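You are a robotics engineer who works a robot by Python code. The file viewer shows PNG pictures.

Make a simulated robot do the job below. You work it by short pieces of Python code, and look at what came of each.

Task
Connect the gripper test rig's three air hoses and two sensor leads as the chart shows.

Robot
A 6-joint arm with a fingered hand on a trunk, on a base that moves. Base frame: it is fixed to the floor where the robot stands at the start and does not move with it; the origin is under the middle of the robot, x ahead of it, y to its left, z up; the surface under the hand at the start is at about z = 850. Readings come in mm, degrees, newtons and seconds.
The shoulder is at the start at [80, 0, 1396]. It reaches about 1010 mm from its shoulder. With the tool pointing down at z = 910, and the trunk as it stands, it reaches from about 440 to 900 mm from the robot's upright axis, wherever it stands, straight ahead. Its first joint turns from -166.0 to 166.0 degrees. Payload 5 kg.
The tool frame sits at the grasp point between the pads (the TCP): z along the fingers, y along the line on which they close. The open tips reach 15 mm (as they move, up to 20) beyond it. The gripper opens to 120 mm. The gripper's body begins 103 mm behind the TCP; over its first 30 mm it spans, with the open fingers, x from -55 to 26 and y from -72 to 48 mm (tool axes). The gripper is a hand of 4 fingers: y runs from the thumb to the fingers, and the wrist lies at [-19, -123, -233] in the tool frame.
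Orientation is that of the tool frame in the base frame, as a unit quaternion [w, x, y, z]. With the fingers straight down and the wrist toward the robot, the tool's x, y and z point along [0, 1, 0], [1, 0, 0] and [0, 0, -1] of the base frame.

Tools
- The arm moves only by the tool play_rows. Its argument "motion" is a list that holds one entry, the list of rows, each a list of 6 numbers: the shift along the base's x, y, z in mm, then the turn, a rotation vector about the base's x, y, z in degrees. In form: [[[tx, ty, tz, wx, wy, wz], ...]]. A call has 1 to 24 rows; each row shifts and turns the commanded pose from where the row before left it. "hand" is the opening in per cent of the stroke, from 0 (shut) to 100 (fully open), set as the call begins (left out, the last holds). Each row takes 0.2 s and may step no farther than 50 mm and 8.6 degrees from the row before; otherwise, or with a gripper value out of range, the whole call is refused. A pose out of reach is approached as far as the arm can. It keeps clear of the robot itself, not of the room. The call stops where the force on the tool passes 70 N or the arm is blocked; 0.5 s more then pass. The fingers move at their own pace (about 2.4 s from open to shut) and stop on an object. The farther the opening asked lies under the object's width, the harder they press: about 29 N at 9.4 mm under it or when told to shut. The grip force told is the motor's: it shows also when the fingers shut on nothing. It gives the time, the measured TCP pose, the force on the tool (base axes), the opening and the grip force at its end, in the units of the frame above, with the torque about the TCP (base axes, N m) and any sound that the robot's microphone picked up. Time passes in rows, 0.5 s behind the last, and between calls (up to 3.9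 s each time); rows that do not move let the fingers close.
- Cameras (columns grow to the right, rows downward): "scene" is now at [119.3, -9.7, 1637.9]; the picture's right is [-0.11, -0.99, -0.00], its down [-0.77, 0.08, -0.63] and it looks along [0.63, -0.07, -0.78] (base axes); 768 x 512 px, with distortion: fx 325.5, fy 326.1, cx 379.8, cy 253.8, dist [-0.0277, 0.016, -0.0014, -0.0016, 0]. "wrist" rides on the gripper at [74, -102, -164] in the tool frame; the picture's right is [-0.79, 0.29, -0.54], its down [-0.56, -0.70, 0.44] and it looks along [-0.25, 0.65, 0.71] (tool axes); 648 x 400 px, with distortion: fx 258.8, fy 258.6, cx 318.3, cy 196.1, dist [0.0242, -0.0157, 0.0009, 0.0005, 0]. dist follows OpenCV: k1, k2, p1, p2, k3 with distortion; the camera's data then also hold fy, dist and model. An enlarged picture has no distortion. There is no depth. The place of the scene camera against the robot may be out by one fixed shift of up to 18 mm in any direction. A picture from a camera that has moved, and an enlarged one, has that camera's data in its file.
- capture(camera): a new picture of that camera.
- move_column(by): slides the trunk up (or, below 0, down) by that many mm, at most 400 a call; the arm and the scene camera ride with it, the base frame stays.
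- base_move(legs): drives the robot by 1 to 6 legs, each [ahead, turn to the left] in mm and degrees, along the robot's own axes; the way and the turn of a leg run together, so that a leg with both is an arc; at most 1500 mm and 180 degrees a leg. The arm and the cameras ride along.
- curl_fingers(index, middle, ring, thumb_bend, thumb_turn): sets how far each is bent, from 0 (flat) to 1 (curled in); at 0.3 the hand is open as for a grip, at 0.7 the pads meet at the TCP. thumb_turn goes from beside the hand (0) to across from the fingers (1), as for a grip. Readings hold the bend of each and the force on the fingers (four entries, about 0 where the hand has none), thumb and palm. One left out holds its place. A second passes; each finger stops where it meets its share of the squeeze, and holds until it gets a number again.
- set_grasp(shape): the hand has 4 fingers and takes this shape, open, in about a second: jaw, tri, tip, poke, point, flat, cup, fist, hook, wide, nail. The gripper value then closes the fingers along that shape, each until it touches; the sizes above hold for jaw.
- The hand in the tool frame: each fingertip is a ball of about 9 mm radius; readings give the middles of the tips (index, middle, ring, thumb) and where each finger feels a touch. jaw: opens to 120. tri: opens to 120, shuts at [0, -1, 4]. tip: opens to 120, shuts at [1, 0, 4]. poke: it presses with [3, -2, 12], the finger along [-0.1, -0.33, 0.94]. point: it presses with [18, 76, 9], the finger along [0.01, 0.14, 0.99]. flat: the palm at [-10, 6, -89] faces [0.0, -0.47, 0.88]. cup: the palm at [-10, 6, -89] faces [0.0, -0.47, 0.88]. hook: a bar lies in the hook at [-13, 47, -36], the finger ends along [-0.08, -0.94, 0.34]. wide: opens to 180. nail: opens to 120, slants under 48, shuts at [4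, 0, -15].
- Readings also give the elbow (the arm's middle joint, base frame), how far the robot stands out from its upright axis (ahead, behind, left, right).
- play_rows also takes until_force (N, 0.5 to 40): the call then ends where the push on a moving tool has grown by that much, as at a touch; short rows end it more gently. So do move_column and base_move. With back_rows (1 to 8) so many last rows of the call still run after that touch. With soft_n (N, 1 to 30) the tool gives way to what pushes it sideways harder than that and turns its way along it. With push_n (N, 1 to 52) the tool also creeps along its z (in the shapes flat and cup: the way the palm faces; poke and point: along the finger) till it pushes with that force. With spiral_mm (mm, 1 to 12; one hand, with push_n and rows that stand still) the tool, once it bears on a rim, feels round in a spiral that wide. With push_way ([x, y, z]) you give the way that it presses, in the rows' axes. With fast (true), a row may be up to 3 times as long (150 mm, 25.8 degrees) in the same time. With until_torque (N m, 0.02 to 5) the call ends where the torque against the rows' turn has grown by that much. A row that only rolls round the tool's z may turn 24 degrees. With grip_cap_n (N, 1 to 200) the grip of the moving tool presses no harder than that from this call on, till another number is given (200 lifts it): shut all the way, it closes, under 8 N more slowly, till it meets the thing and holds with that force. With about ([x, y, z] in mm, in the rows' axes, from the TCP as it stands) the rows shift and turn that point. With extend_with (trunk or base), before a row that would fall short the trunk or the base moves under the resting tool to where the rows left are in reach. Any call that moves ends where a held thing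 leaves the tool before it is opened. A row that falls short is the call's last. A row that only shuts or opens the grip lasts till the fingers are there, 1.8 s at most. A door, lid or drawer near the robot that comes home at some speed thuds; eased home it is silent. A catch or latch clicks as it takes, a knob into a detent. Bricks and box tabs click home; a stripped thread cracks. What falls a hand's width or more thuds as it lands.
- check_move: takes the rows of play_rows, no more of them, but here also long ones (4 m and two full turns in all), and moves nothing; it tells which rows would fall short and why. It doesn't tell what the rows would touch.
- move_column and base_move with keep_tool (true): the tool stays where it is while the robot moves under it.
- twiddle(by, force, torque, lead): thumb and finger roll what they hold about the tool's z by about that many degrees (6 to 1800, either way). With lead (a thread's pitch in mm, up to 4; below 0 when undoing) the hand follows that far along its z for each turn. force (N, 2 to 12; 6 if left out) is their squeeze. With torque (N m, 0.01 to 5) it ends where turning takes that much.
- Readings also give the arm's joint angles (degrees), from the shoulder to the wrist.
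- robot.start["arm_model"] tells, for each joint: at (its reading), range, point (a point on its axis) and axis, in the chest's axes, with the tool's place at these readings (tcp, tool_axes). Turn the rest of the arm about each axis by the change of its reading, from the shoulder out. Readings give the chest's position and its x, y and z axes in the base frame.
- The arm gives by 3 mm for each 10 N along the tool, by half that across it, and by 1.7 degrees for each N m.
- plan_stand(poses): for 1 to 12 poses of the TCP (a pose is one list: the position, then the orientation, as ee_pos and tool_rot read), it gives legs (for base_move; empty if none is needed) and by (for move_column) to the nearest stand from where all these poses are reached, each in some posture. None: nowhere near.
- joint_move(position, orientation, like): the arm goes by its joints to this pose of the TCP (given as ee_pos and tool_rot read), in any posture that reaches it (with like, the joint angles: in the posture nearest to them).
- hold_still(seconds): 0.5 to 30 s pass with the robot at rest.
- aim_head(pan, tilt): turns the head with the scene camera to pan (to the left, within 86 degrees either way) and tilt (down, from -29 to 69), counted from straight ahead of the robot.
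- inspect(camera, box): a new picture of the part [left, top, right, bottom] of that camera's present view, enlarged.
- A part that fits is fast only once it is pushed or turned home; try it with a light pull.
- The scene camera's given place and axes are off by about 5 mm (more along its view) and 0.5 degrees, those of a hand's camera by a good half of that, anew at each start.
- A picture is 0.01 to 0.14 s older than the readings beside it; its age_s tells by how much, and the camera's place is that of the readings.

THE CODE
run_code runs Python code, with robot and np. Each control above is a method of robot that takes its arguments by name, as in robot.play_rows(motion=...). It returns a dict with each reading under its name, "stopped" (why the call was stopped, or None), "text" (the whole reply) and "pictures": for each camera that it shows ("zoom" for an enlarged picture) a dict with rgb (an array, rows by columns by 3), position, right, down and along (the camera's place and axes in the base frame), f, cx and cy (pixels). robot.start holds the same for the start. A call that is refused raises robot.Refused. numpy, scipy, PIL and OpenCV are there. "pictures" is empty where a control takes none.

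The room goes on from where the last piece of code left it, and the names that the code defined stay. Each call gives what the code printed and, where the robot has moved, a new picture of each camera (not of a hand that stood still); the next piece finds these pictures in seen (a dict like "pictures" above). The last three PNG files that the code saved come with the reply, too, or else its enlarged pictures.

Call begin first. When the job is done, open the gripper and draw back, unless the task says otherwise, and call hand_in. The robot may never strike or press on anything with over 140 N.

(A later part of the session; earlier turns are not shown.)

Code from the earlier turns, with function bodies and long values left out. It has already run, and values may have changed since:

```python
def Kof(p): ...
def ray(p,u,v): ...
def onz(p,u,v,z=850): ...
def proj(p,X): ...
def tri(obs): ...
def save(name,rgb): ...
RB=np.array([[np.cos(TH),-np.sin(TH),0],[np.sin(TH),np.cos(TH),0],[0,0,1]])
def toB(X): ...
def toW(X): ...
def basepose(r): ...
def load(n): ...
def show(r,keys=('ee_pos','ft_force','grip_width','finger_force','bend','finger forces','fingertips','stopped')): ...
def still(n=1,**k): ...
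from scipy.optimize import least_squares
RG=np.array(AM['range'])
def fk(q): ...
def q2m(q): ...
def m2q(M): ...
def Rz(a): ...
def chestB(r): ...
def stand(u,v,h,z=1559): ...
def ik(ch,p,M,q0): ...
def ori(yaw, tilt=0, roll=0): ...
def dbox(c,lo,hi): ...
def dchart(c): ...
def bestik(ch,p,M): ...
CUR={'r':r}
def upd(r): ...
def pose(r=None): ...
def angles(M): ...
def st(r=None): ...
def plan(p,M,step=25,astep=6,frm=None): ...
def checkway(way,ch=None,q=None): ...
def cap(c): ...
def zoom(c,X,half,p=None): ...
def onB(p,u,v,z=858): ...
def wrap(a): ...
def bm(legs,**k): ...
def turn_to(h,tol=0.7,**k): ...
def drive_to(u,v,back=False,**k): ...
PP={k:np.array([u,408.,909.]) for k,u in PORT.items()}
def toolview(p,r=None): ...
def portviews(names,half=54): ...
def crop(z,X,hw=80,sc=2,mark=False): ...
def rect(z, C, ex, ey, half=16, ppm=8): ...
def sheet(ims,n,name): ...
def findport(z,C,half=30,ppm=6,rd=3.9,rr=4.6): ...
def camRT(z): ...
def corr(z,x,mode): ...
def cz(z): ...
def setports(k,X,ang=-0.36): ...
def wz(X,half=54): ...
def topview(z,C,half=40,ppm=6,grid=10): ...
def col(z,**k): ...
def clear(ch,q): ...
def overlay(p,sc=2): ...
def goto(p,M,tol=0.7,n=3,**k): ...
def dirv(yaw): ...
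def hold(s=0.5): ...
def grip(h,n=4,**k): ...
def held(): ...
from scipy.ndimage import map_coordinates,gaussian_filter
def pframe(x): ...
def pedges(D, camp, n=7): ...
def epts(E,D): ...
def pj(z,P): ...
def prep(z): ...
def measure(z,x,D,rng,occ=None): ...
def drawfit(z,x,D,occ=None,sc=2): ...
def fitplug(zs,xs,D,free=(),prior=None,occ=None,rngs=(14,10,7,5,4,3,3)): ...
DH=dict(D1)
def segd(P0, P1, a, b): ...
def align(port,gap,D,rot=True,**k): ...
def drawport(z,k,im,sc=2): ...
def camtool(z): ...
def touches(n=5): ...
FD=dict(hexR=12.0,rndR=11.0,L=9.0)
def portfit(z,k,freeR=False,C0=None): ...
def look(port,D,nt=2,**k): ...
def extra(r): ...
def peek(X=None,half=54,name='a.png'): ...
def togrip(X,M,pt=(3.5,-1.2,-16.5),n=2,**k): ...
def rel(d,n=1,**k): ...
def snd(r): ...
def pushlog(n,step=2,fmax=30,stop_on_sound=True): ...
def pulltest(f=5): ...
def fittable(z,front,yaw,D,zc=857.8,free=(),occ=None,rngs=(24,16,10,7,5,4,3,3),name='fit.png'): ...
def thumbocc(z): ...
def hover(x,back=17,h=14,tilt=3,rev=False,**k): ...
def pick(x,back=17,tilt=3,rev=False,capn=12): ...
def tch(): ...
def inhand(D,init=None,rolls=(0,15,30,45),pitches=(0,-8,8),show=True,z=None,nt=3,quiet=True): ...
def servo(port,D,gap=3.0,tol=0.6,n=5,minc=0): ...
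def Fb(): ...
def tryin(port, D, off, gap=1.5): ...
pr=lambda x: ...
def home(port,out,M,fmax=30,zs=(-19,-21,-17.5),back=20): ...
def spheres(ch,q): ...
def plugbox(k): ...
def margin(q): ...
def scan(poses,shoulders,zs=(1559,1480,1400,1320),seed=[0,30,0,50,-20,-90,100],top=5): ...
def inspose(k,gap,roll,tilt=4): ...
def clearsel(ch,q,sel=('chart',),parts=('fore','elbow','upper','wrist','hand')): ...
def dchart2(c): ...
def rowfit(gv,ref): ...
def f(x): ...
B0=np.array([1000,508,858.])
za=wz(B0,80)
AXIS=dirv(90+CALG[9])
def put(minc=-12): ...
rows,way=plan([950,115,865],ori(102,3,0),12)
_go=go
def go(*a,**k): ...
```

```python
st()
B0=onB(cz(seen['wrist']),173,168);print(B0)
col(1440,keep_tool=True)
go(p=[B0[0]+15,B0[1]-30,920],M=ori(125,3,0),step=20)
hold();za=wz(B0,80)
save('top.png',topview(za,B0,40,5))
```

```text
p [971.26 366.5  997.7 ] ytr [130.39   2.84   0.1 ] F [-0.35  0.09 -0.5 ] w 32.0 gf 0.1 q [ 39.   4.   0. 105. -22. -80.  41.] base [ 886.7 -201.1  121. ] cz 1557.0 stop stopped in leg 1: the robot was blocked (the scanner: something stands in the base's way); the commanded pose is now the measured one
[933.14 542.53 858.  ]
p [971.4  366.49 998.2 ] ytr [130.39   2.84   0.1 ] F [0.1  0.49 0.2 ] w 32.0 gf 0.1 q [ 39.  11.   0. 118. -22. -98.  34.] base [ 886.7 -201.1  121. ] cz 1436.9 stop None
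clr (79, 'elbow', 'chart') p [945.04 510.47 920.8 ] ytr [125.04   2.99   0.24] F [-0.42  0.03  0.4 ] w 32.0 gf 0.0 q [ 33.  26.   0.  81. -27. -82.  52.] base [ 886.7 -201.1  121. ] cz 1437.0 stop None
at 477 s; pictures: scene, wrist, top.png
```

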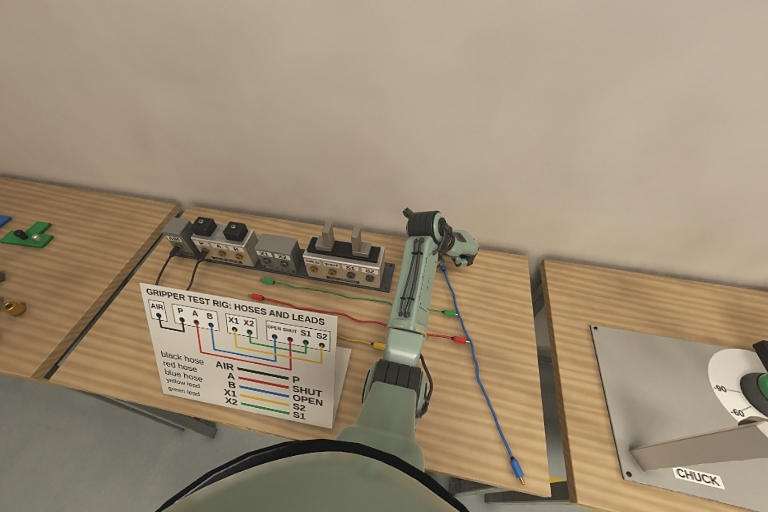

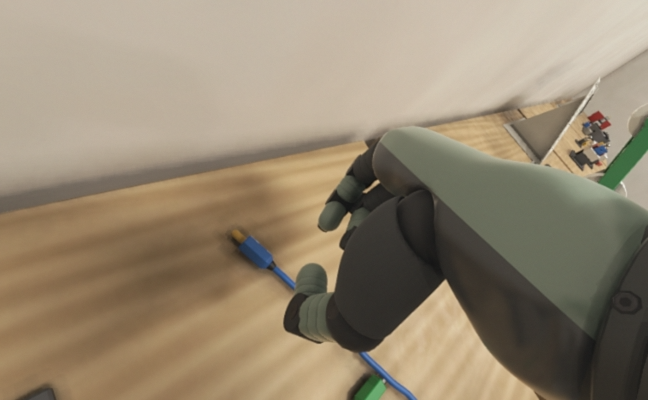

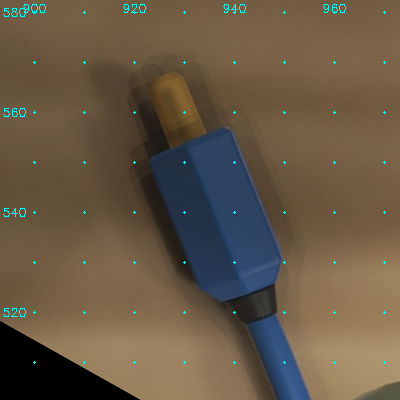

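```python
x,_=fittable(za,[931,554],110,DH,name=None)
hover(x,back=18,h=22,tilt=4)
z1=wz([x[0],x[1]-5,858],54);x,_=fittable(z1,x[:2],x[3],DH,occ=thumbocc(z1),rngs=(14,10,7,5,4,3,3),name=None)
pick(x,back=18,tilt=4)
go(p=[915,510,960],step=15);tch()
go(p=[860,430,1040],M=ori(105,4,15),step=15);tch()
col(1558,keep_tool=True)
bm([[-42,0]],keep_tool=True);st()
go(p=[780,365,1040],M=ori(100,4,22),step=15);tch()
z=peek()
```

```text
table fit [930.94 554.21 857.73 111.55   0.03  -0.23] score 101
pinch err [ 0.8   0.19 -0.49]
p [939.5  535.92 863.9 ] ytr [111.82   4.1    0.04] F [-0.59 -0.39  0.8 ] w 32.0 gf 0.0 q [ 31.  32.   0.  61. -34. -77.  73.] base [ 886.7 -201.1  121. ] cz 1437.0 stop None
table fit [929.47 555.48 857.74 112.03   0.08   2.46] score 76
pinch err [-0.88 -0.63 -0.36]
p [936.57 536.69 851.2 ] ytr [112.3    3.65  -0.21] F [-0.25  0.44  0.1 ] w 32.0 gf 0.0 q [ 30.  33.   0.  58. -34. -75.  74.] base [ 886.7 -201.1  121. ] cz 1437.0 stop None
clr (24, 'tip', 'table') p [937.39 536.21 842.9 ] ytr [112.3    3.56  -0.15] F [-0.51  0.88  1.6 ] w 30.5 gf 0.1 q [ 30.  33.   0.  57. -34. -74.  75.] base [ 886.7 -201.1  121. ] cz 1437.0 stop stopped in row 8: the force on the tool changed by as much as was asked; the commanded pose now lies on the row's line, as far along as the tool got
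[1.5, 0.0, 0.0, 0.1, 0.6, 0.0] [[7.7, 17.6, -5.0], None, None, [-1.6, -18.6, -6.5]]
w 12.8 gf 4.9 ff [6.0, 0.0, 0.0, 0.0, 4.9, 0.0] tips [[5.0, 14.5, -15.2], [-10.6, -4.1, -65.4], [3.2, -18.1, -17.0]] F [0.64 0.03 2.8 ] None
w 12.4 gf 12.0 ff [10.7, 0.0, 0.1, 0.0, 10.8, 0.0] tips [[5.0, 14.5, -15.2], [-11.6, -2.3, -69.1], [3.2, -16.4, -17.0]] F [0.11 0.63 2.1 ] None
[[5.6, 8.5, -13.7], None, None, [3.0, -9.5, -14.5]]
p [936.58 536.83 842.4 ] ytr [112.3    3.62  -0.05] F [0.11 0.63 2.1 ] w 12.4 gf 12.0 q [ 30.  33.   0.  56. -34. -74.  75.] base [ 886.7 -201.1  121. ] cz 1437.0 stop None
clr (33, 'tip', 'table') p [937.24 536.07 859.6 ] ytr [112.24   3.6    0.11] F [-0.16  0.79  0.1 ] w 11.8 gf 11.8 q [ 30.  32.   0.  60. -34. -76.  73.] base [ 886.7 -201.1  121. ] cz 1437.0 stop None
[9.5, 0.1, 0.1, 0.1, 8.7, 0.0] [[4.5, 6.8, -13.5], None, None, [3.0, -10.7, -14.2]]
clr (55, 'elbow', 'chart') p [916.52 511.16 957.7 ] ytr [112.3    3.78  -0.03] F [-0.31 -0.4  -0.7 ] w 11.4 gf 12.1 q [ 28.  30.   0.  81. -34. -93.  65.] base [ 886.7 -201.1  121. ] cz 1436.9 stop None
   w 11.4 [8.7, 0.1, 0.0, 0.0, 8.2, 0.1] [[5.0, 7.4, -13.4], None, None, [3.3, -9.8, -13.1]]
Traceback (most recent call last):
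  File "code80", line 7, in <module>
    go(p=[860,430,1040],M=ori(105,4,15),step=15);tch()
    ~~^^^^^^^^^^^^^^^^^^^^^^^^^^^^^^^^^^^^^^^^^^
  File "code77", line 5, in go
    r=_go(*a,**k)
  File "code14", line 48, in go
    if w[0]<minc or e>1.5 or j>40: raise RuntimeError(f'not moved: clearance {w} ikerr {e} jump {j} q {q.round()}')
                                   ^^^^^^^^^^^^^^^^^^^^^^^^^^^^^^^^^^^^^^^^^^^^^^^^^^^^^^^^^^^^^^^^^^^^^^^^^^^^^^^^
RuntimeError: not moved: clearance (53, 'fore', 'chart') ikerr 20.9 jump 3 q [  28.   26.    0.  104.  -24. -115.   66.]
at 492 s; pictures: scene, wrist, 696_zoom.png
```

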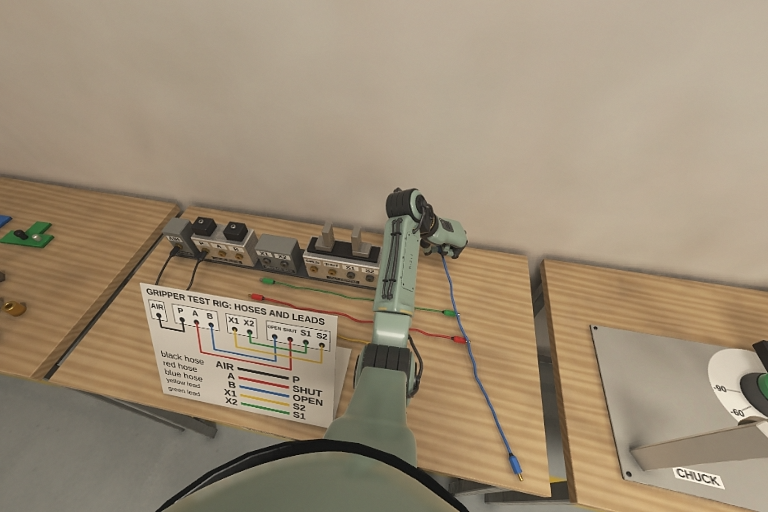

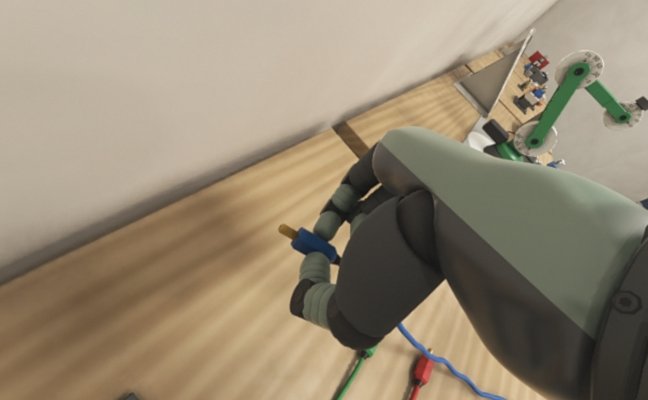

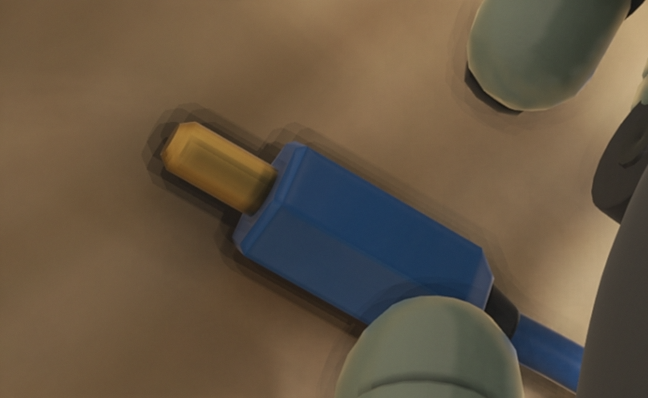

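```python
col(1558,keep_tool=True)
bm([[-42,0]],keep_tool=True);st()
go(p=[860,480,1020],M=ori(110,4,10),step=15);tch()
go(p=[785,395,1030],M=ori(105,4,20),step=15);tch()
go(p=[700,350,1000],M=ori(97,4,22),step=15);tch()
go(p=[590,350,960],M=ori(90,4,22),step=15);tch()
x=inhand(DH,quiet=False)
```

```text
p [915.4  511.37 958.  ] ytr [112.23   3.56  -0.15] F [ 0.36  0.05 -1.3 ] w 11.4 gf 11.9 q [ 28.  28.   0.  63. -35. -77.  76.] base [ 886.7 -201.1  121. ] cz 1560.3 stop None
p [914.16 511.88 957.9 ] ytr [112.3    3.56  -0.15] F [0.3  0.26 0.  ] w 11.4 gf 12.2 q [ 26.  36.   0.  50. -36. -74.  80.] base [ 907.6 -233.8  121.4] cz 1558.7 stop None
clr (76, 'finger', 'grip') p [ 861.22  480.96 1021.6 ] ytr [110.18   4.03   9.92] F [-0.43 -0.11 -0.7 ] w 11.4 gf 12.2 q [ 25.  33.   0.  69. -26. -91.  75.] base [ 907.6 -233.8  121.4] cz 1558.7 stop None
   w 11.4 [9.4, 0.1, 0.0, 0.0, 8.6, 0.0] [[5.3, 7.9, -13.6], None, None, [3.0, -10.8, -14.1]]
clr (60, 'finger', 'jaws') p [ 785.8  394.2 1029. ] ytr [104.9    4.03  20.18] F [-1.07 -0.14 -0.2 ] w 11.4 gf 12.1 q [  20.   24.    0.   87.  -17. -106.   83.] base [ 907.6 -233.8  121.4] cz 1558.7 stop None
   w 11.4 [9.4, 0.0, 0.0, 0.0, 8.7, 0.0] [[5.6, 7.6, -13.5], None, None, [3.9, -10.0, -13.7]]
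clr (44, 'fore', 'chart') p [699.9 348.1 998.8] ytr [97.14  4.   21.96] F [ 0.25 -0.44 -0.4 ] w 11.1 gf 12.2 q [  10.   20.    0.   87.  -16. -108.  101.] base [ 907.6 -233.8  121.4] cz 1558.7 stop None
   w 11.1 [9.1, 0.1, 0.1, 0.0, 8.5, 0.1] [[5.1, 6.9, -13.8], None, None, [3.8, -8.9, -13.7]]
clr (34, 'fore', 'chart') p [589.2  351.27 959.7 ] ytr [89.92  4.21 22.07] F [-0.58 -1.31  0.4 ] w 9.7 gf 11.6 q [  -1.   29.    0.   68.  -15. -101.  122.] base [ 907.6 -233.8  121.4] cz 1558.7 stop None
   w 9.7 [9.3, 0.0, 0.1, 0.0, 9.1, 0.0] [[3.7, 6.1, -9.9], None, None, [1.8, -8.4, -12.3]]
  score 66 [591.38 370.35 970.95  92.82   3.88  27.59] tool [21.91 -2.41 -9.21] touchmid [  2.88  -1.15 -11.2 ] prior [-0.35 -1.47 -2.8 ]
  score 65 [591.35 370.37 971.15  92.88   4.09  27.48] tool [21.95 -2.51 -9.38] touchmid [  2.88  -1.15 -11.2 ] prior [-0.22 -1.35 -2.89]
  score 65 [591.35 370.33 971.11  92.94   4.22  27.16] tool [21.91 -2.49 -9.35] touchmid [  2.88  -1.15 -11.2 ] prior [-0.34 -1.42 -2.96]
at 506 s; pictures: scene, wrist, fit.png
```

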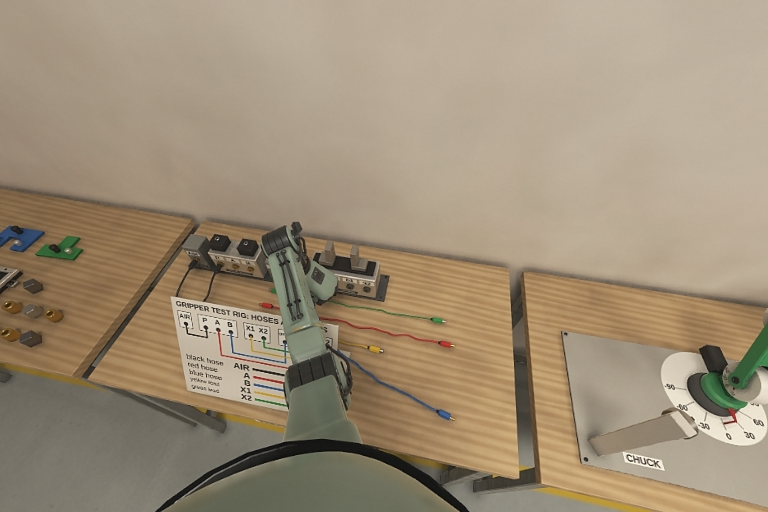

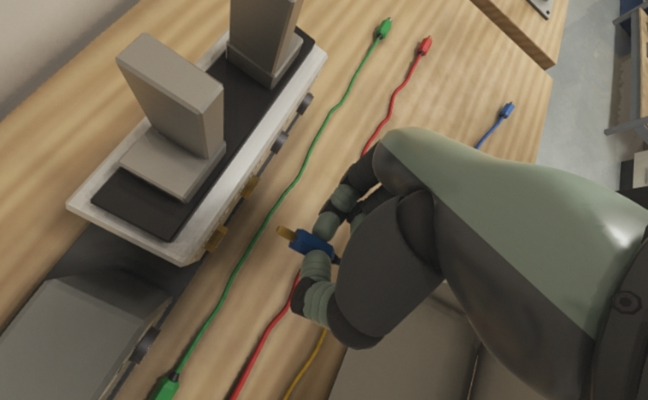

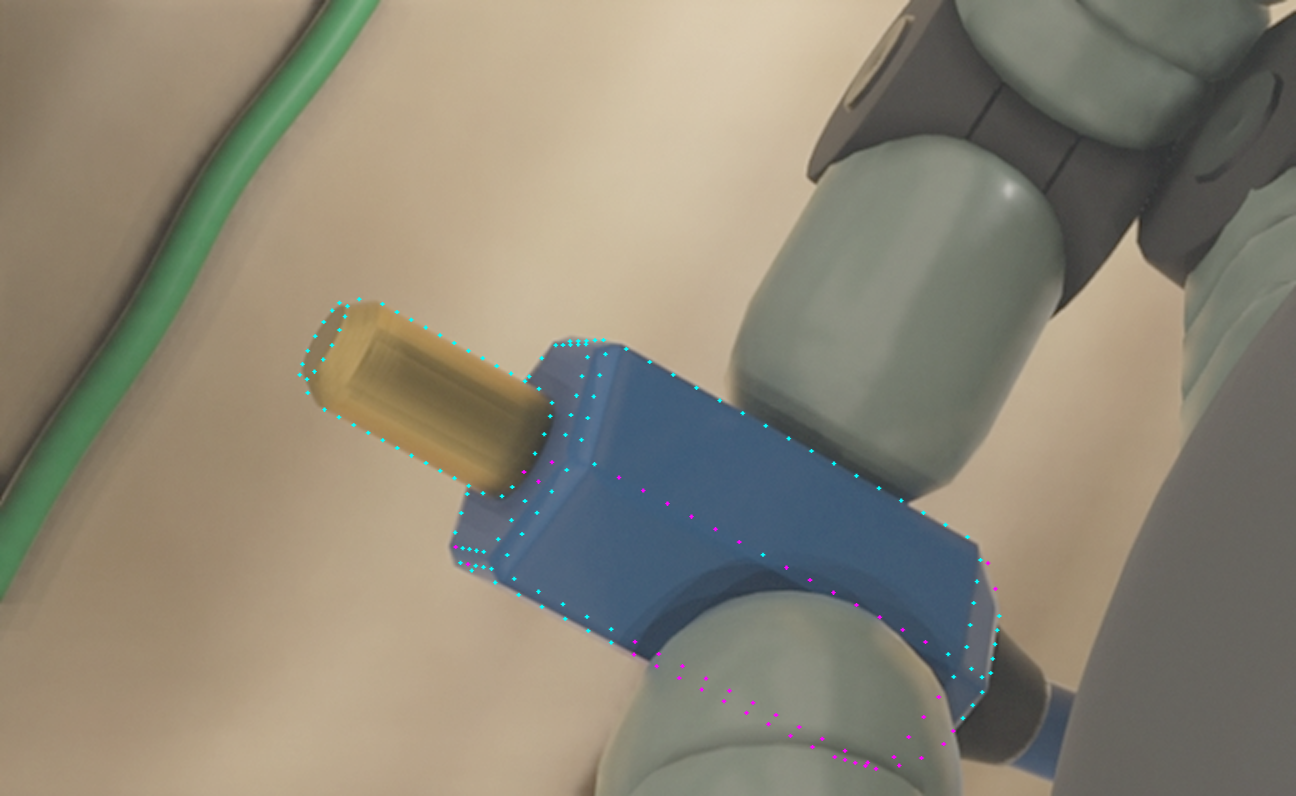

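```python
align('OPEN',22,DH);e=look('OPEN',DH)
align('OPEN',13,DH);e=look('OPEN',DH)
print(clearsel(chestB(CUR['r']),CUR['r']['joint angles']))
```

```text
clr (27, 'fore', 'chart') p [565.42 358.09 902.8 ] ytr [85.55 -0.29 21.9 ] F [ 0.75 -0.4  -0.7 ] w 9.2 gf 12.2 q [ -1.  38.   0.  42. -12. -89. 128.] base [ 907.6 -233.8  121.4] cz 1558.7 stop None
  score 71 [567.6  379.61 912.06  88.62  -3.64  27.56] tool [22.44 -2.3  -8.25] touchmid [  3.55  -1.55 -11.25] prior [ 0.62 -1.58 -1.  ]
ERR [  1.34 -20.94  -0.04] yaw 88.6 pitch -3.6 port shift [-2.07  0.02 -0.32] R 12.11 w 9.2
clr (21, 'fore', 'chart') p [565.22 367.89 902.6 ] ytr [88.17  3.82 22.01] F [-0.17  0.65  0.5 ] w 9.1 gf 12.2 q [ -2.  36.   0.  45. -14. -87. 128.] base [ 907.6 -233.8  121.4] cz 1558.7 stop None
  score 72 [567.12 388.42 911.3   90.1    2.5   26.53] tool [22.61 -2.93 -9.06] touchmid [  2.83  -1.83 -11.07] prior [ 0.31 -1.2  -1.88]
ERR [ -1.24 -12.56   0.42] yaw 90.1 pitch 2.5 port shift [-0.33  0.47 -0.06] R 12.85 w 9.3
22
at 510 s; pictures: scene, wrist, fit.png
```

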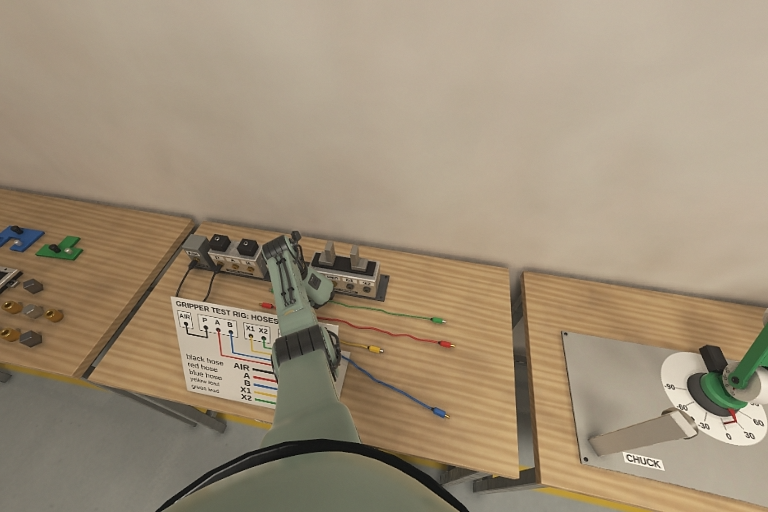

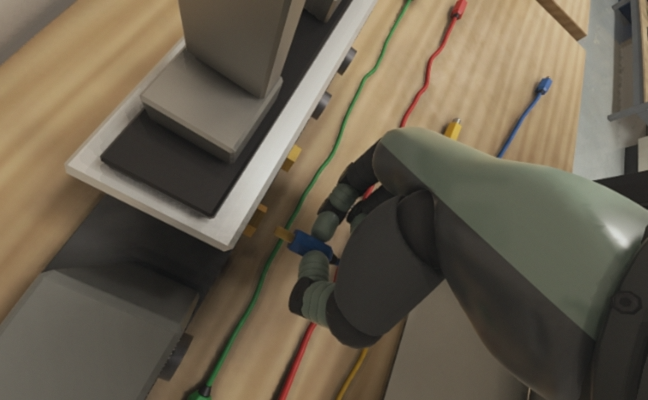

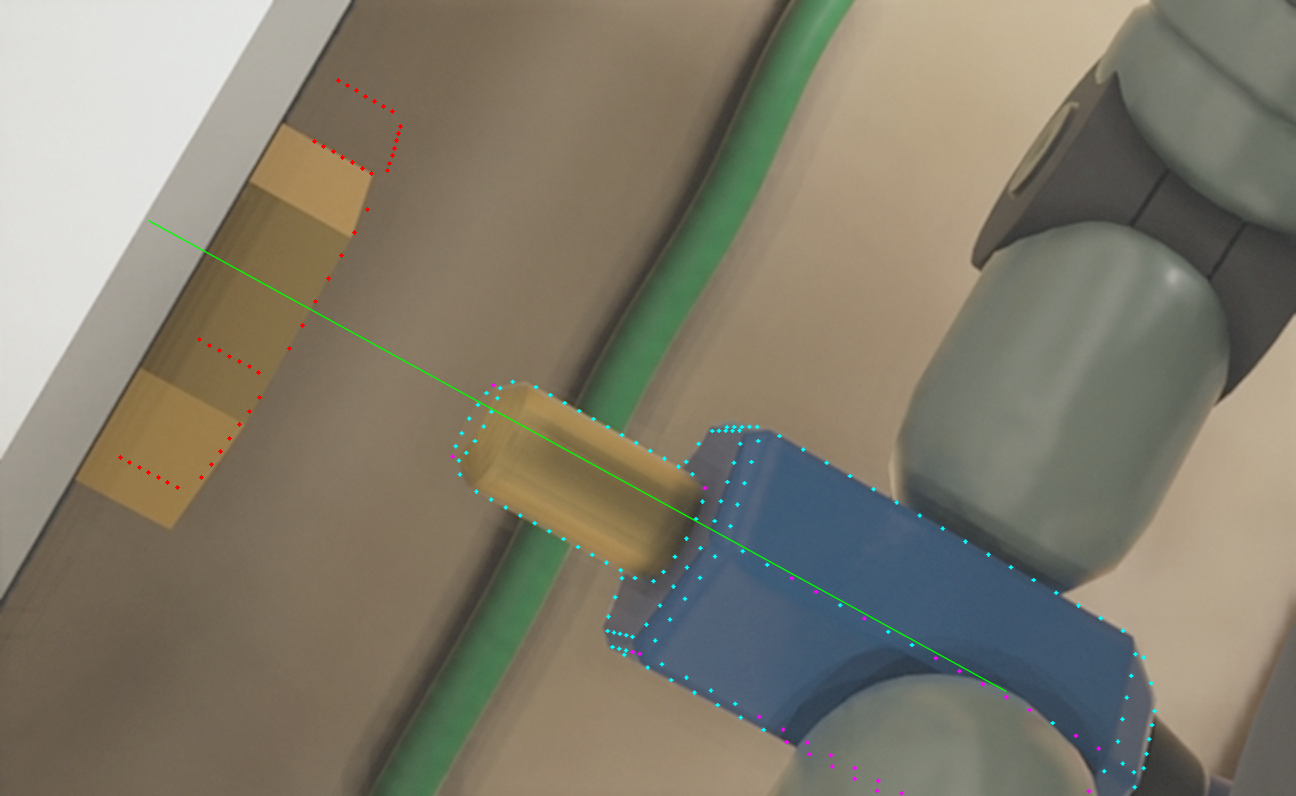

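```python
FD['hexR']=12.03
def portfit(z,k,freeR=False,C0=None,sig=1.5):
    hexa=k in('AIR','P','A','B','OPEN','SHUT');ex=np.cross(AXIS,[0,0,1]);ez=np.array([0,0,1.]);C0=PP[k] if C0 is None else C0;cam=toB(z['position'])
    def pts(C,Rr):
        c=cam-C;ca=np.arctan2(c@ez,c@ex);front=c@AXIS<0;P=[];T=[];Wt=[]
        rad=lambda t:np.cos(t)*ex+np.sin(t)*ez
        if hexa:
            vis=[np.cos(np.radians(60*j+30)-ca)>0.06 for j in range(6)]
            for j in range(6):
                if vis[j] or vis[j-1]:
                    for s in np.linspace(.8,4,7): P.append(C+Rr*rad(np.radians(60*j))+AXIS*s);T.append(AXIS);Wt.append(1 if vis[j]!=vis[j-1] else .5)
                if (vis[j] and not front) or (front and not vis[j]):
                    a,b=C+Rr*rad(np.radians(60*j)),C+Rr*rad(np.radians(60*j+60))
                    for s in np.linspace(.15,.85,7): P.append(a+(b-a)*s);T.append((b-a)/Rr);Wt.append(.7)
        else:
            for t in (ca+np.pi/2-.06,ca-np.pi/2+.06):
                for s in np.linspace(1.2,4,7): P.append(C+Rr*rad(t)+AXIS*s);T.append(AXIS);Wt.append(1)
            for t in ca+(np.pi if front else 0)+np.linspace(-1,1,16): P.append(C+Rr*rad(t));T.append(rad(t+np.pi/2));Wt.append(.6)
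        return np.array(P),np.array(T),np.array(Wt)
    C=C0.copy();Rr=FD['hexR' if hexa else 'rndR'];L=prep(z)
    def samp(uv,nn):
        return np.sqrt(sum((map_coordinates(l,(uv+1.5*nn).T[::-1],order=1,mode='nearest')-map_coordinates(l,(uv-1.5*nn).T[::-1],order=1,mode='nearest'))**2 for l in L))
    P,T,Wt=pts(C,Rr);rd=(C-cam)/np.linalg.norm(C-cam);lat=np.cross(AXIS,rd);lat/=np.linalg.norm(lat)
    uv=pj(z,P);t=pj(z,P+T*.2)-uv;t/=np.linalg.norm(t,axis=1,keepdims=True);nn=np.c_[-t[:,1],t[:,0]];best=(-1,)
    for a in np.arange(-5,5.01,.2):
        for b in np.arange(-3,3.01,.25):
            sc=(Wt*np.sqrt(samp(pj(z,P+a*lat+b*AXIS),nn))).sum()
            if sc>best[0]: best=(sc,a,b)
    C=C+best[1]*lat+best[2]*AXIS
    for rng in (5,4,3):
        P,T,Wt=pts(C,Rr);uv=pj(z,P);t=pj(z,P+T*.2)-uv;t/=np.linalg.norm(t,axis=1,keepdims=True);nn=np.c_[-t[:,1],t[:,0]]
        s=np.arange(-rng,rng+.01,.25);g=np.array([samp(uv+a*nn,nn) for a in s]).T
        kk=(g*np.exp(-s**2/(2*(2*rng)**2))).argmax(1);q=uv+s[kk][:,None]*nn;w=Wt*np.minimum(1,g.max(1)/.1)
        radial=(P-C)-np.outer((P-C)@AXIS,AXIS)
        def f(y):
            e=((pj(z,P+y[:3]+radial*y[3]/Rr)-q)*nn).sum(1)
            return np.r_[w*np.sign(e)*np.sqrt(np.log1p(e**2)),(C+y[:3]-C0)@rd/(.2 if freeR else sig),y[3]/(2 if freeR else .002)]
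        y=least_squares(f,np.zeros(4)).x;C=C+y[:3];Rr+=y[3]
    return C,Rr,uv
e=look('OPEN',DH)
```

```text
score 66 [566.51 388.49 910.89  91.6    2.2   14.81] tool [22.78 -3.45 -8.41] touchmid [  3.17  -1.85 -11.18] prior [ 0.45 -1.67 -2.74]
ERR [  0.64 -12.5    1.2 ] yaw 91.6 pitch 2.2 port shift [-3.19  0.48 -1.32] R 12.03 w 9.3
at 512 s; pictures: scene, wrist, fit.png
```

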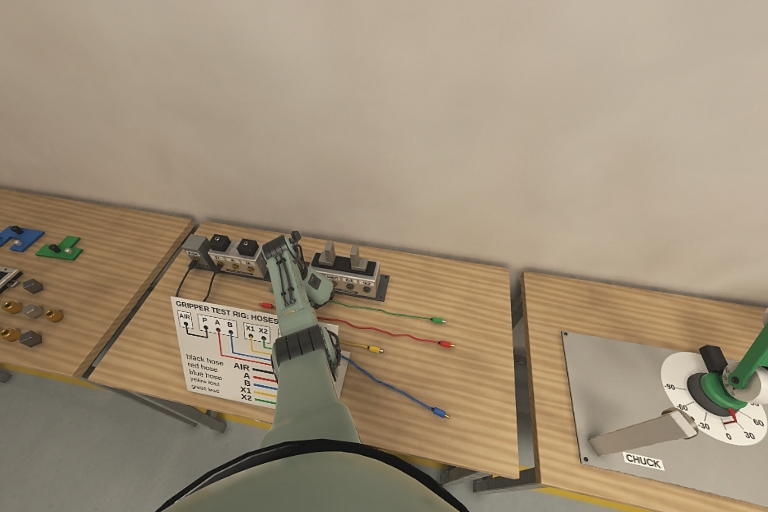

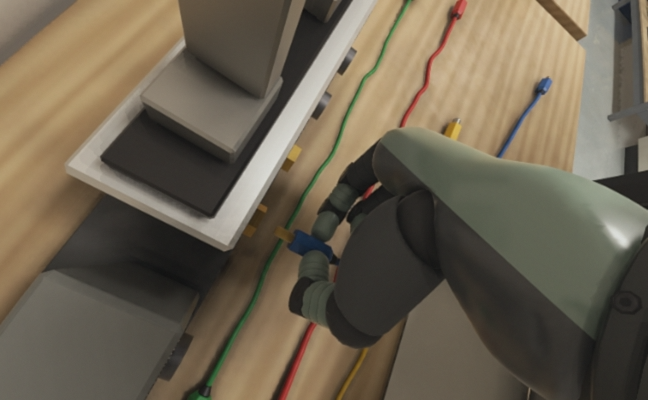

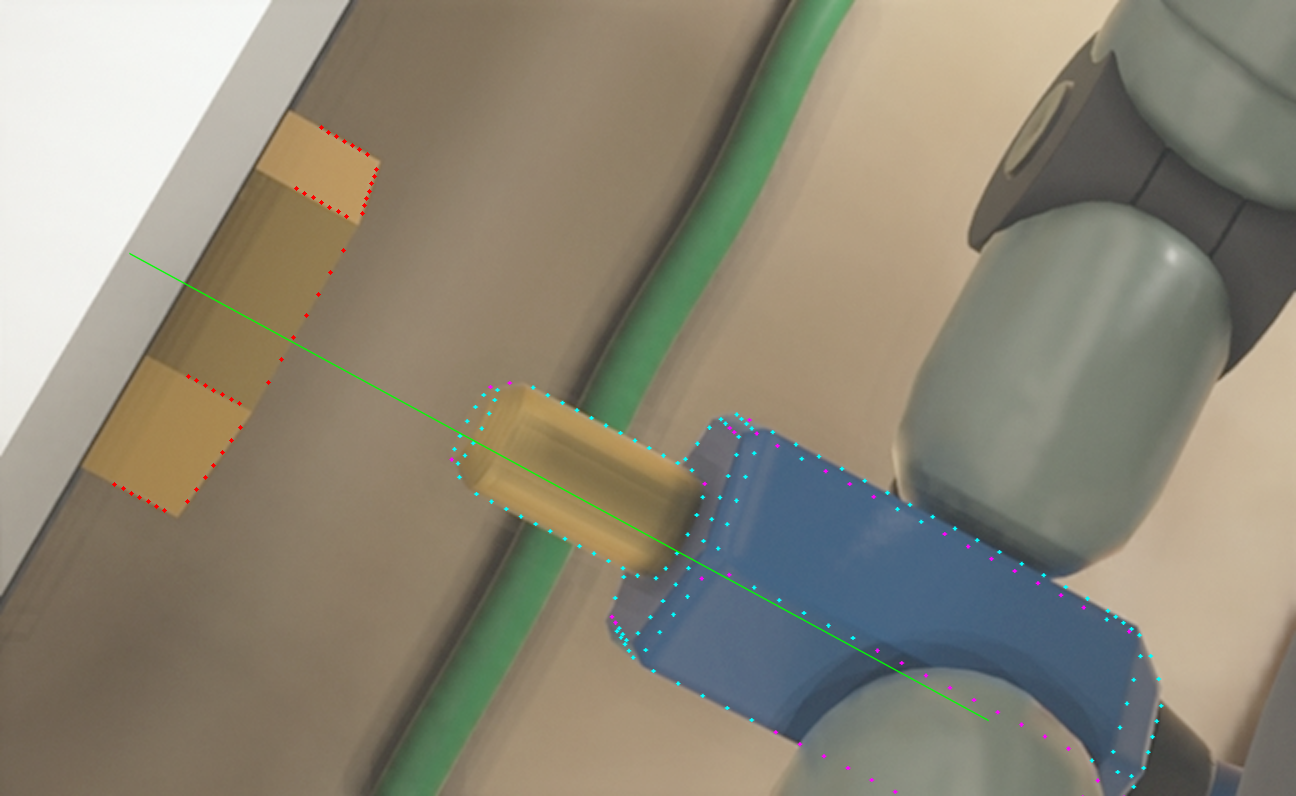

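```python
PP['OPEN']=PP['OPEN']+[-2.8,0.3,-0.9]
grip(0,2,grip_cap_n=15)
e=look('OPEN',DH)
rel(np.array([-e[0],0,-e[2]])+AXIS*(-4-e[1]),3)
e=look('OPEN',DH)
```

```text
w 8.7 gf 14.9 ff [12.5, 0.1, 0.0, 0.0, 11.7, 0.0] tips [[5.1, 12.0, -14.9], [-11.6, -2.3, -69.1], [4.0, -16.2, -15.8]] F [-0.14  0.01  0.3 ] None
  score 70 [567.32 387.77 909.16  89.71  -0.17  14.29] tool [22.02 -2.01 -7.18] touchmid [  1.83  -1.52 -10.07] prior [-0.1  -1.24 -0.99]
ERR [  1.9  -13.15  -1.02] yaw 89.7 pitch -0.2 port shift [-0.38  0.13 -0.5 ] R 12.03 w 8.6
  score 70 [568.05 397.62 910.25  89.54  -1.06  13.5 ] tool [21.86 -1.74 -6.73] touchmid [  1.8   -1.27 -10.32] prior [ 0.25 -1.7  -0.69]
ERR [ 1.31 -2.99 -0.9 ] yaw 89.5 pitch -1.1 port shift [ 0.95 -0.19  0.25] R 12.03 w 8.6
at 515 s; pictures: scene, wrist, fit.png
```

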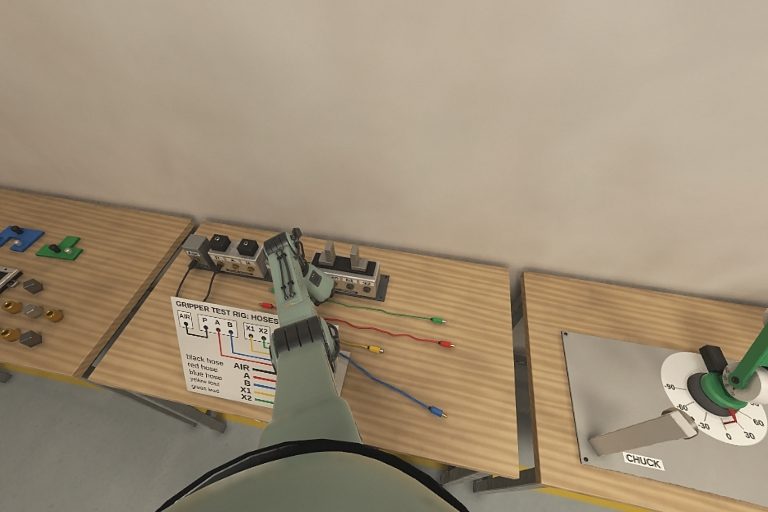

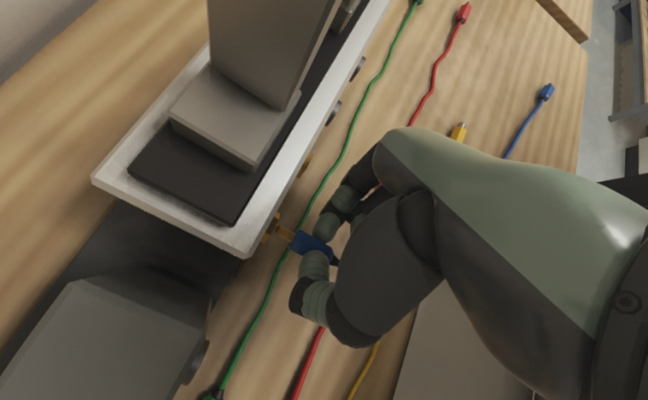

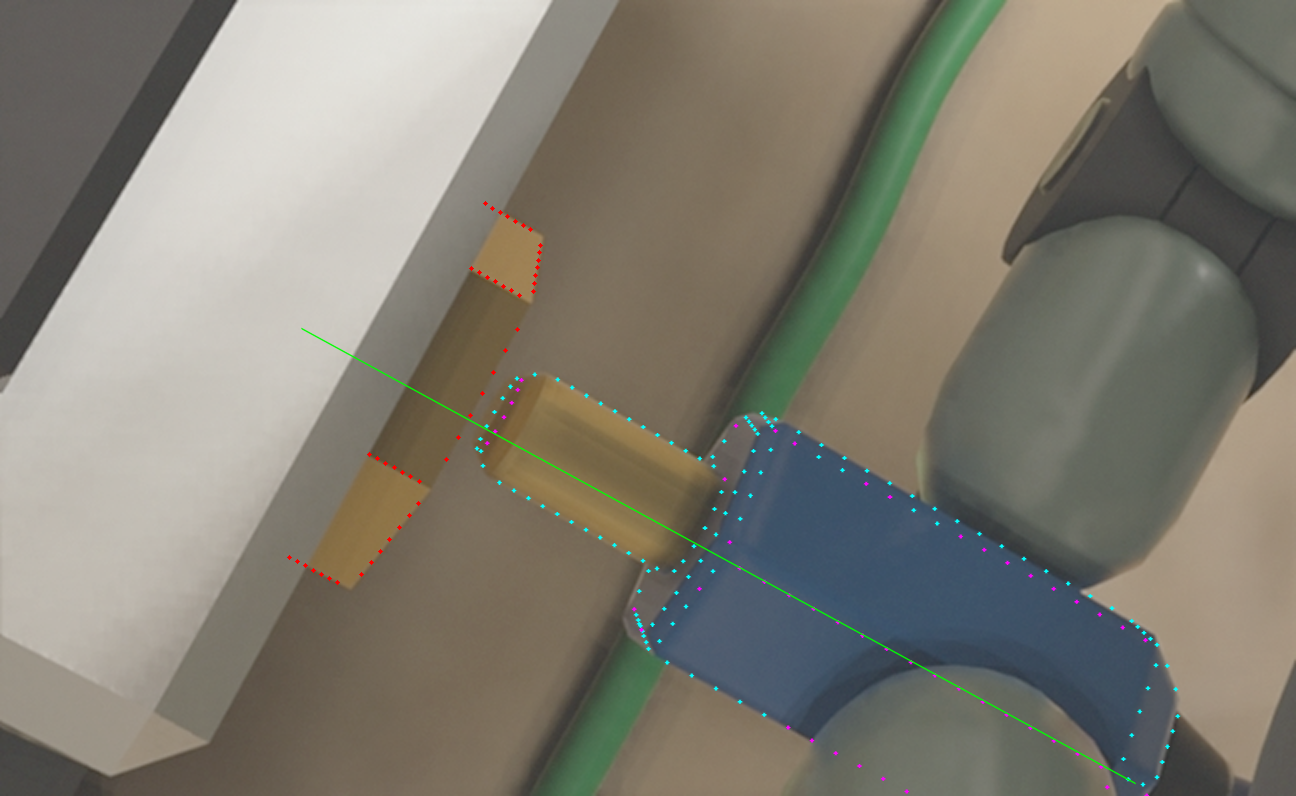

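```python
def advance(g,fmax=3.5,n=10,dmax=5):
    p0=pose()[0].copy()
    for i in range(n):
        rel(AXIS*1.5,2);adv=(pose()[0]-p0)@AXIS-g
        if Fb()[1]<-fmax or adv>dmax: break
    print('depth %.1f'%adv,'F',Fb(),'lat',(pose()[0]-p0)[[0,2]]);return adv
rel([-1.1,0,0.2],2)
adv=advance(3.0)
e=look('OPEN',DH)
```

```text
depth 2.3 F [ 0.76 -5.58 -0.7 ] lat [-0.28 -1.  ]
  score 58 [565.47 402.96 911.37  91.14  -2.29  14.56] tool [22.26 -2.54 -6.89] touchmid [  1.48  -1.5  -10.45] prior [ 0.85 -0.96 -1.28]
ERR [-1.31  1.37 -0.17] yaw 91.1 pitch -2.3 port shift [0.6  0.79 0.34] R 12.03 w 8.6
at 520 s; pictures: scene, wrist, fit.png
```

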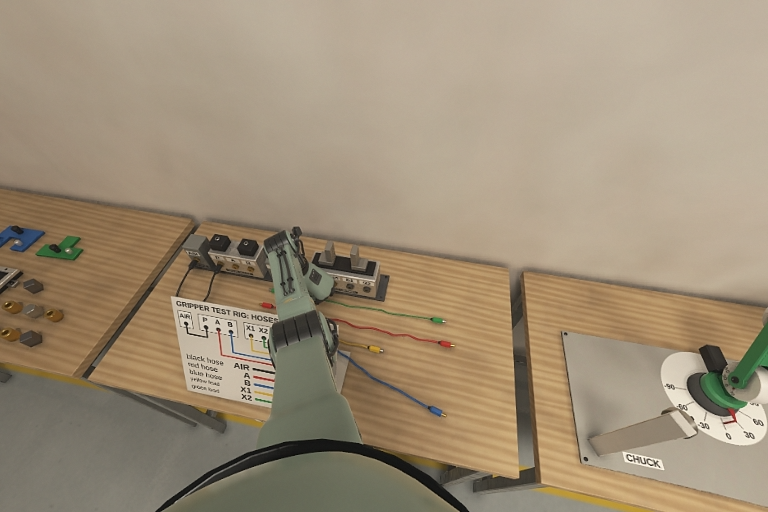

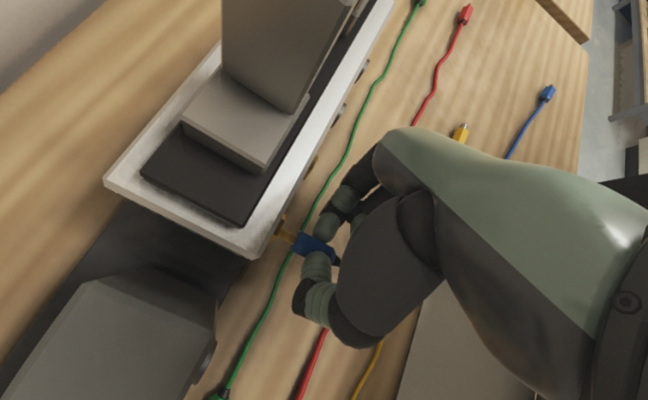

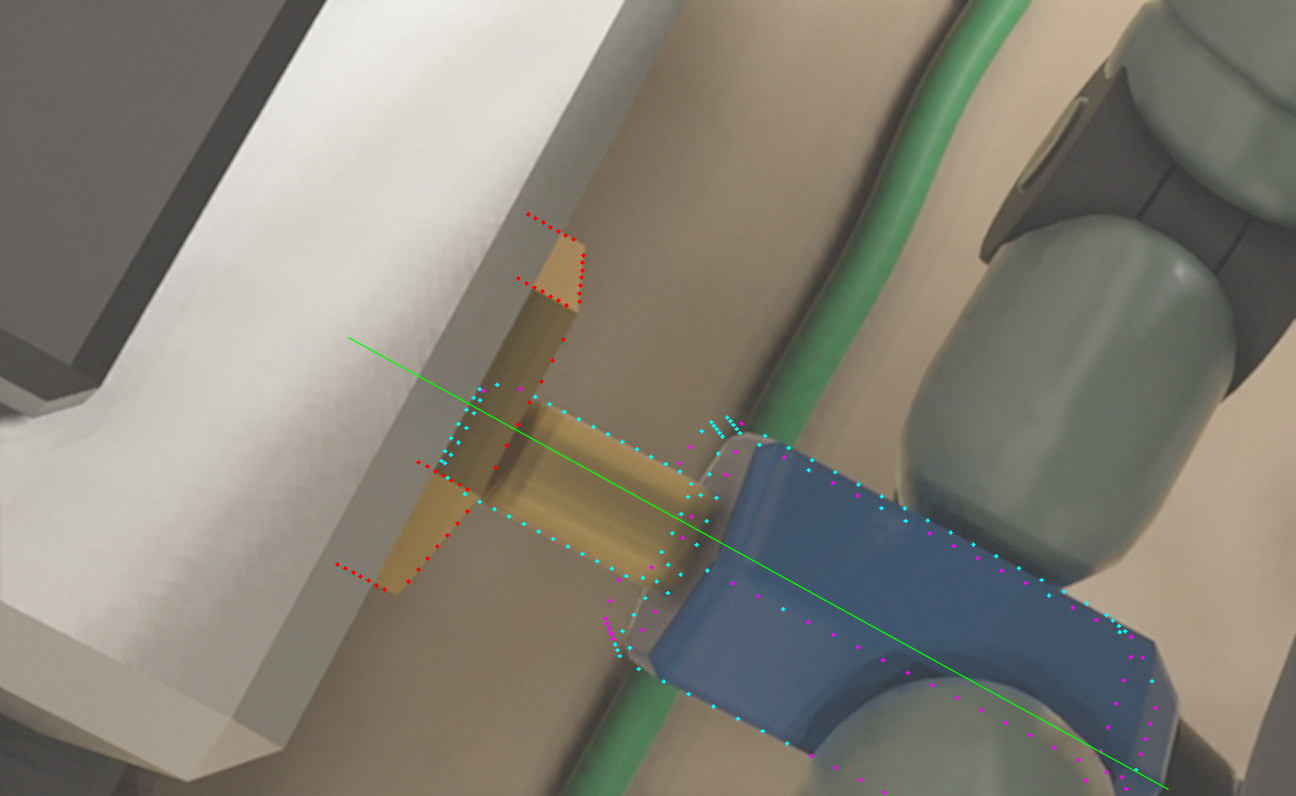

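```python
def spiral(n=8,mm=3):
    p0=pose()[0].copy()
    r=upd(robot.play_rows(motion=[[[0]*6]*4],push_n=n,spiral_mm=mm,push_way=[float(a) for a in RB@AXIS]))
    extra(r);print('moved',pose()[0]-p0,'F',Fb(),'w',r['grip_width']);return r
rel([1.0,-1.5,0],2)
r=spiral()
z=peek()
```

```text
['mean force: [-3.05, -3.0, -0.3]', 'wrist_torque: [0.05, -0.05, -0.02]', 'finger forces: [14.0, 0.0, 0.0, 0.0, 12.7, 0.0]', 'touch: [[1.2, 6.0, -8.7], -, -, [1.6, -9.6, -11.7]]', 'the tool went since the first touch: [6.2, 5.4, -0.7]', 'stopped in row 4: it sank and bears again, or is held from two sides; the commanded pose is now the measured one']
moved [ 3.45  9.27 -2.  ] F [-0.46 -2.66  0.9 ] w 9.2
at 524 s; pictures: scene, wrist, a.png
```

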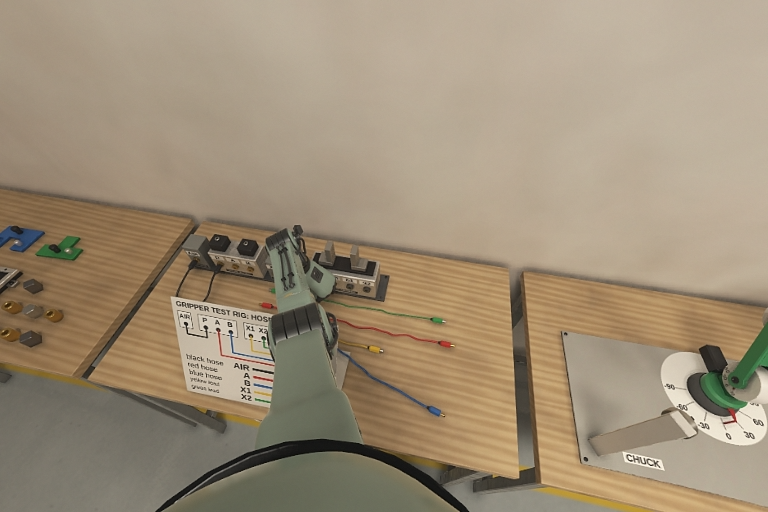

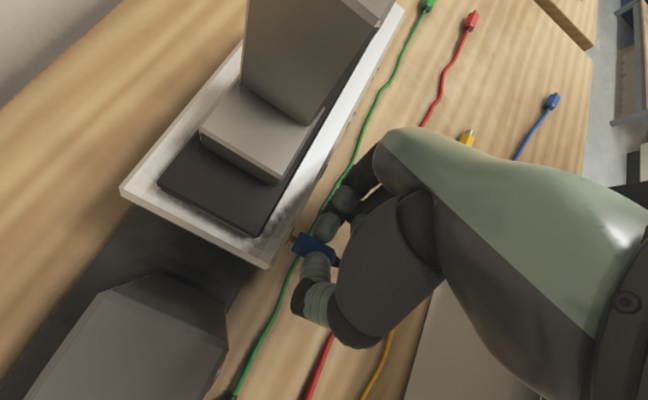

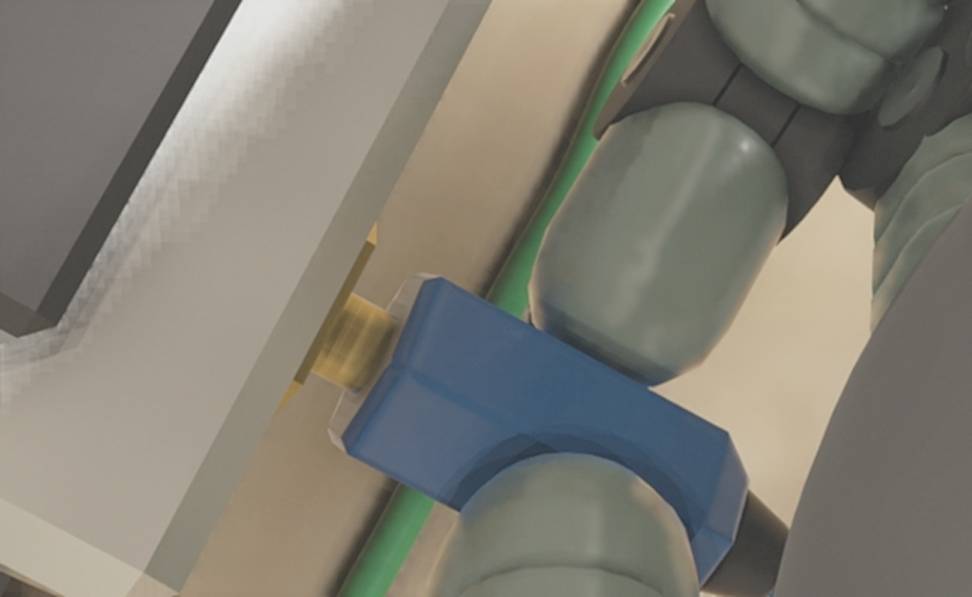

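```python
r=pushlog(4,2,9)
while Fb()[1]<-2: rel(-AXIS*2,2)
p,M=camtool(cz(cap('wrist')));print('port in tool',(PP['OPEN']-AXIS*25-p)@M,CUR['r'].get('touch'))
r=grip(25,6)
def plugin(port,out0=6,name='fit.png'):
    z=wz(PP[port]-AXIS*20,54);best=None
    pr=lambda x:np.array([(x[3]-90)*.5,x[4]*.5,(x[2]-PP[port][2])*1.0])
    to=thumbocc(z);occ=lambda P,uv,c:to(P,uv,c)|(P[:,0]>2)
    for ro in (0,15,30,45):
      for out in (out0-2,out0+2):
        xs,_,sc=fitplug([z],[np.r_[PP[port]-AXIS*out,90,0,ro]],DH if port in('A','B','OPEN','SHUT') else DS,prior=[pr],occ=[occ],rngs=(20,14,10,7,5,4,3,3))
        if best is None or sc[0]>best[1]: best=(xs[0],sc[0])
    print('seated plug',best[0],'rel port',best[0][:3]-PP[port],'score %.0f'%best[1]);save(name,drawfit(z,best[0],DH if port in('A','B','OPEN','SHUT') else DS,occ));return best[0]
togrip(PP['OPEN']-AXIS*(6+20),ori(90,6,22),pt=(3.5,-1.2,-17.5))
x=plugin('OPEN')
```

```text
0 [565.63 390.18 901.2 ] F [ 0.41 -6.69  1.2 ] w 9.5 touch [[0.6, 5.2, -9.1], None, None, [2.3, -10.3, -11.1]] [] None
1 [566.03 391.86 901.4 ] F [-0.91 -8.37  1.2 ] w 9.5 touch [[0.8, 5.7, -8.5], None, None, [2.3, -10.1, -11.1]] [] None
2 [565.71 390.25 901.5 ] F [ 0.17 -9.15  1.1 ] w 9.5 touch [[0.3, 6.4, -10.0], None, None, [1.3, -9.6, -11.0]] [] None
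port in tool [-0.03 -3.68 -8.65] [[0.5, 5.1, -9.4], None, None, [4.2, -10.0, -10.8]]
w 31.4 gf 0.0 ff [0.1, 0.1, 0.0, 0.0, 0.0, 0.0] tips [[3.7, 24.3, -15.6], [-11.1, -4.5, -55.9], [2.5, -25.9, -17.3]] F [ 0.28 -0.02 -0.4 ] None
pinch err [-0.35  1.17  0.1 ]
p [559.05 388.14 895.1 ] ytr [90.01  6.06 21.87] F [-0.51 -0.18  0.1 ] w 31.4 gf 0.2 q [ -2.  40.   0.  35. -16. -80. 129.] base [ 907.6 -233.8  121.4] cz 1559.7 stop None
seated plug [567.56 410.67 908.52  91.11  -0.35 -35.37] rel port [ 1.66 -4.   -2.12] score 68
at 533 s; pictures: scene, wrist, fit.png
```

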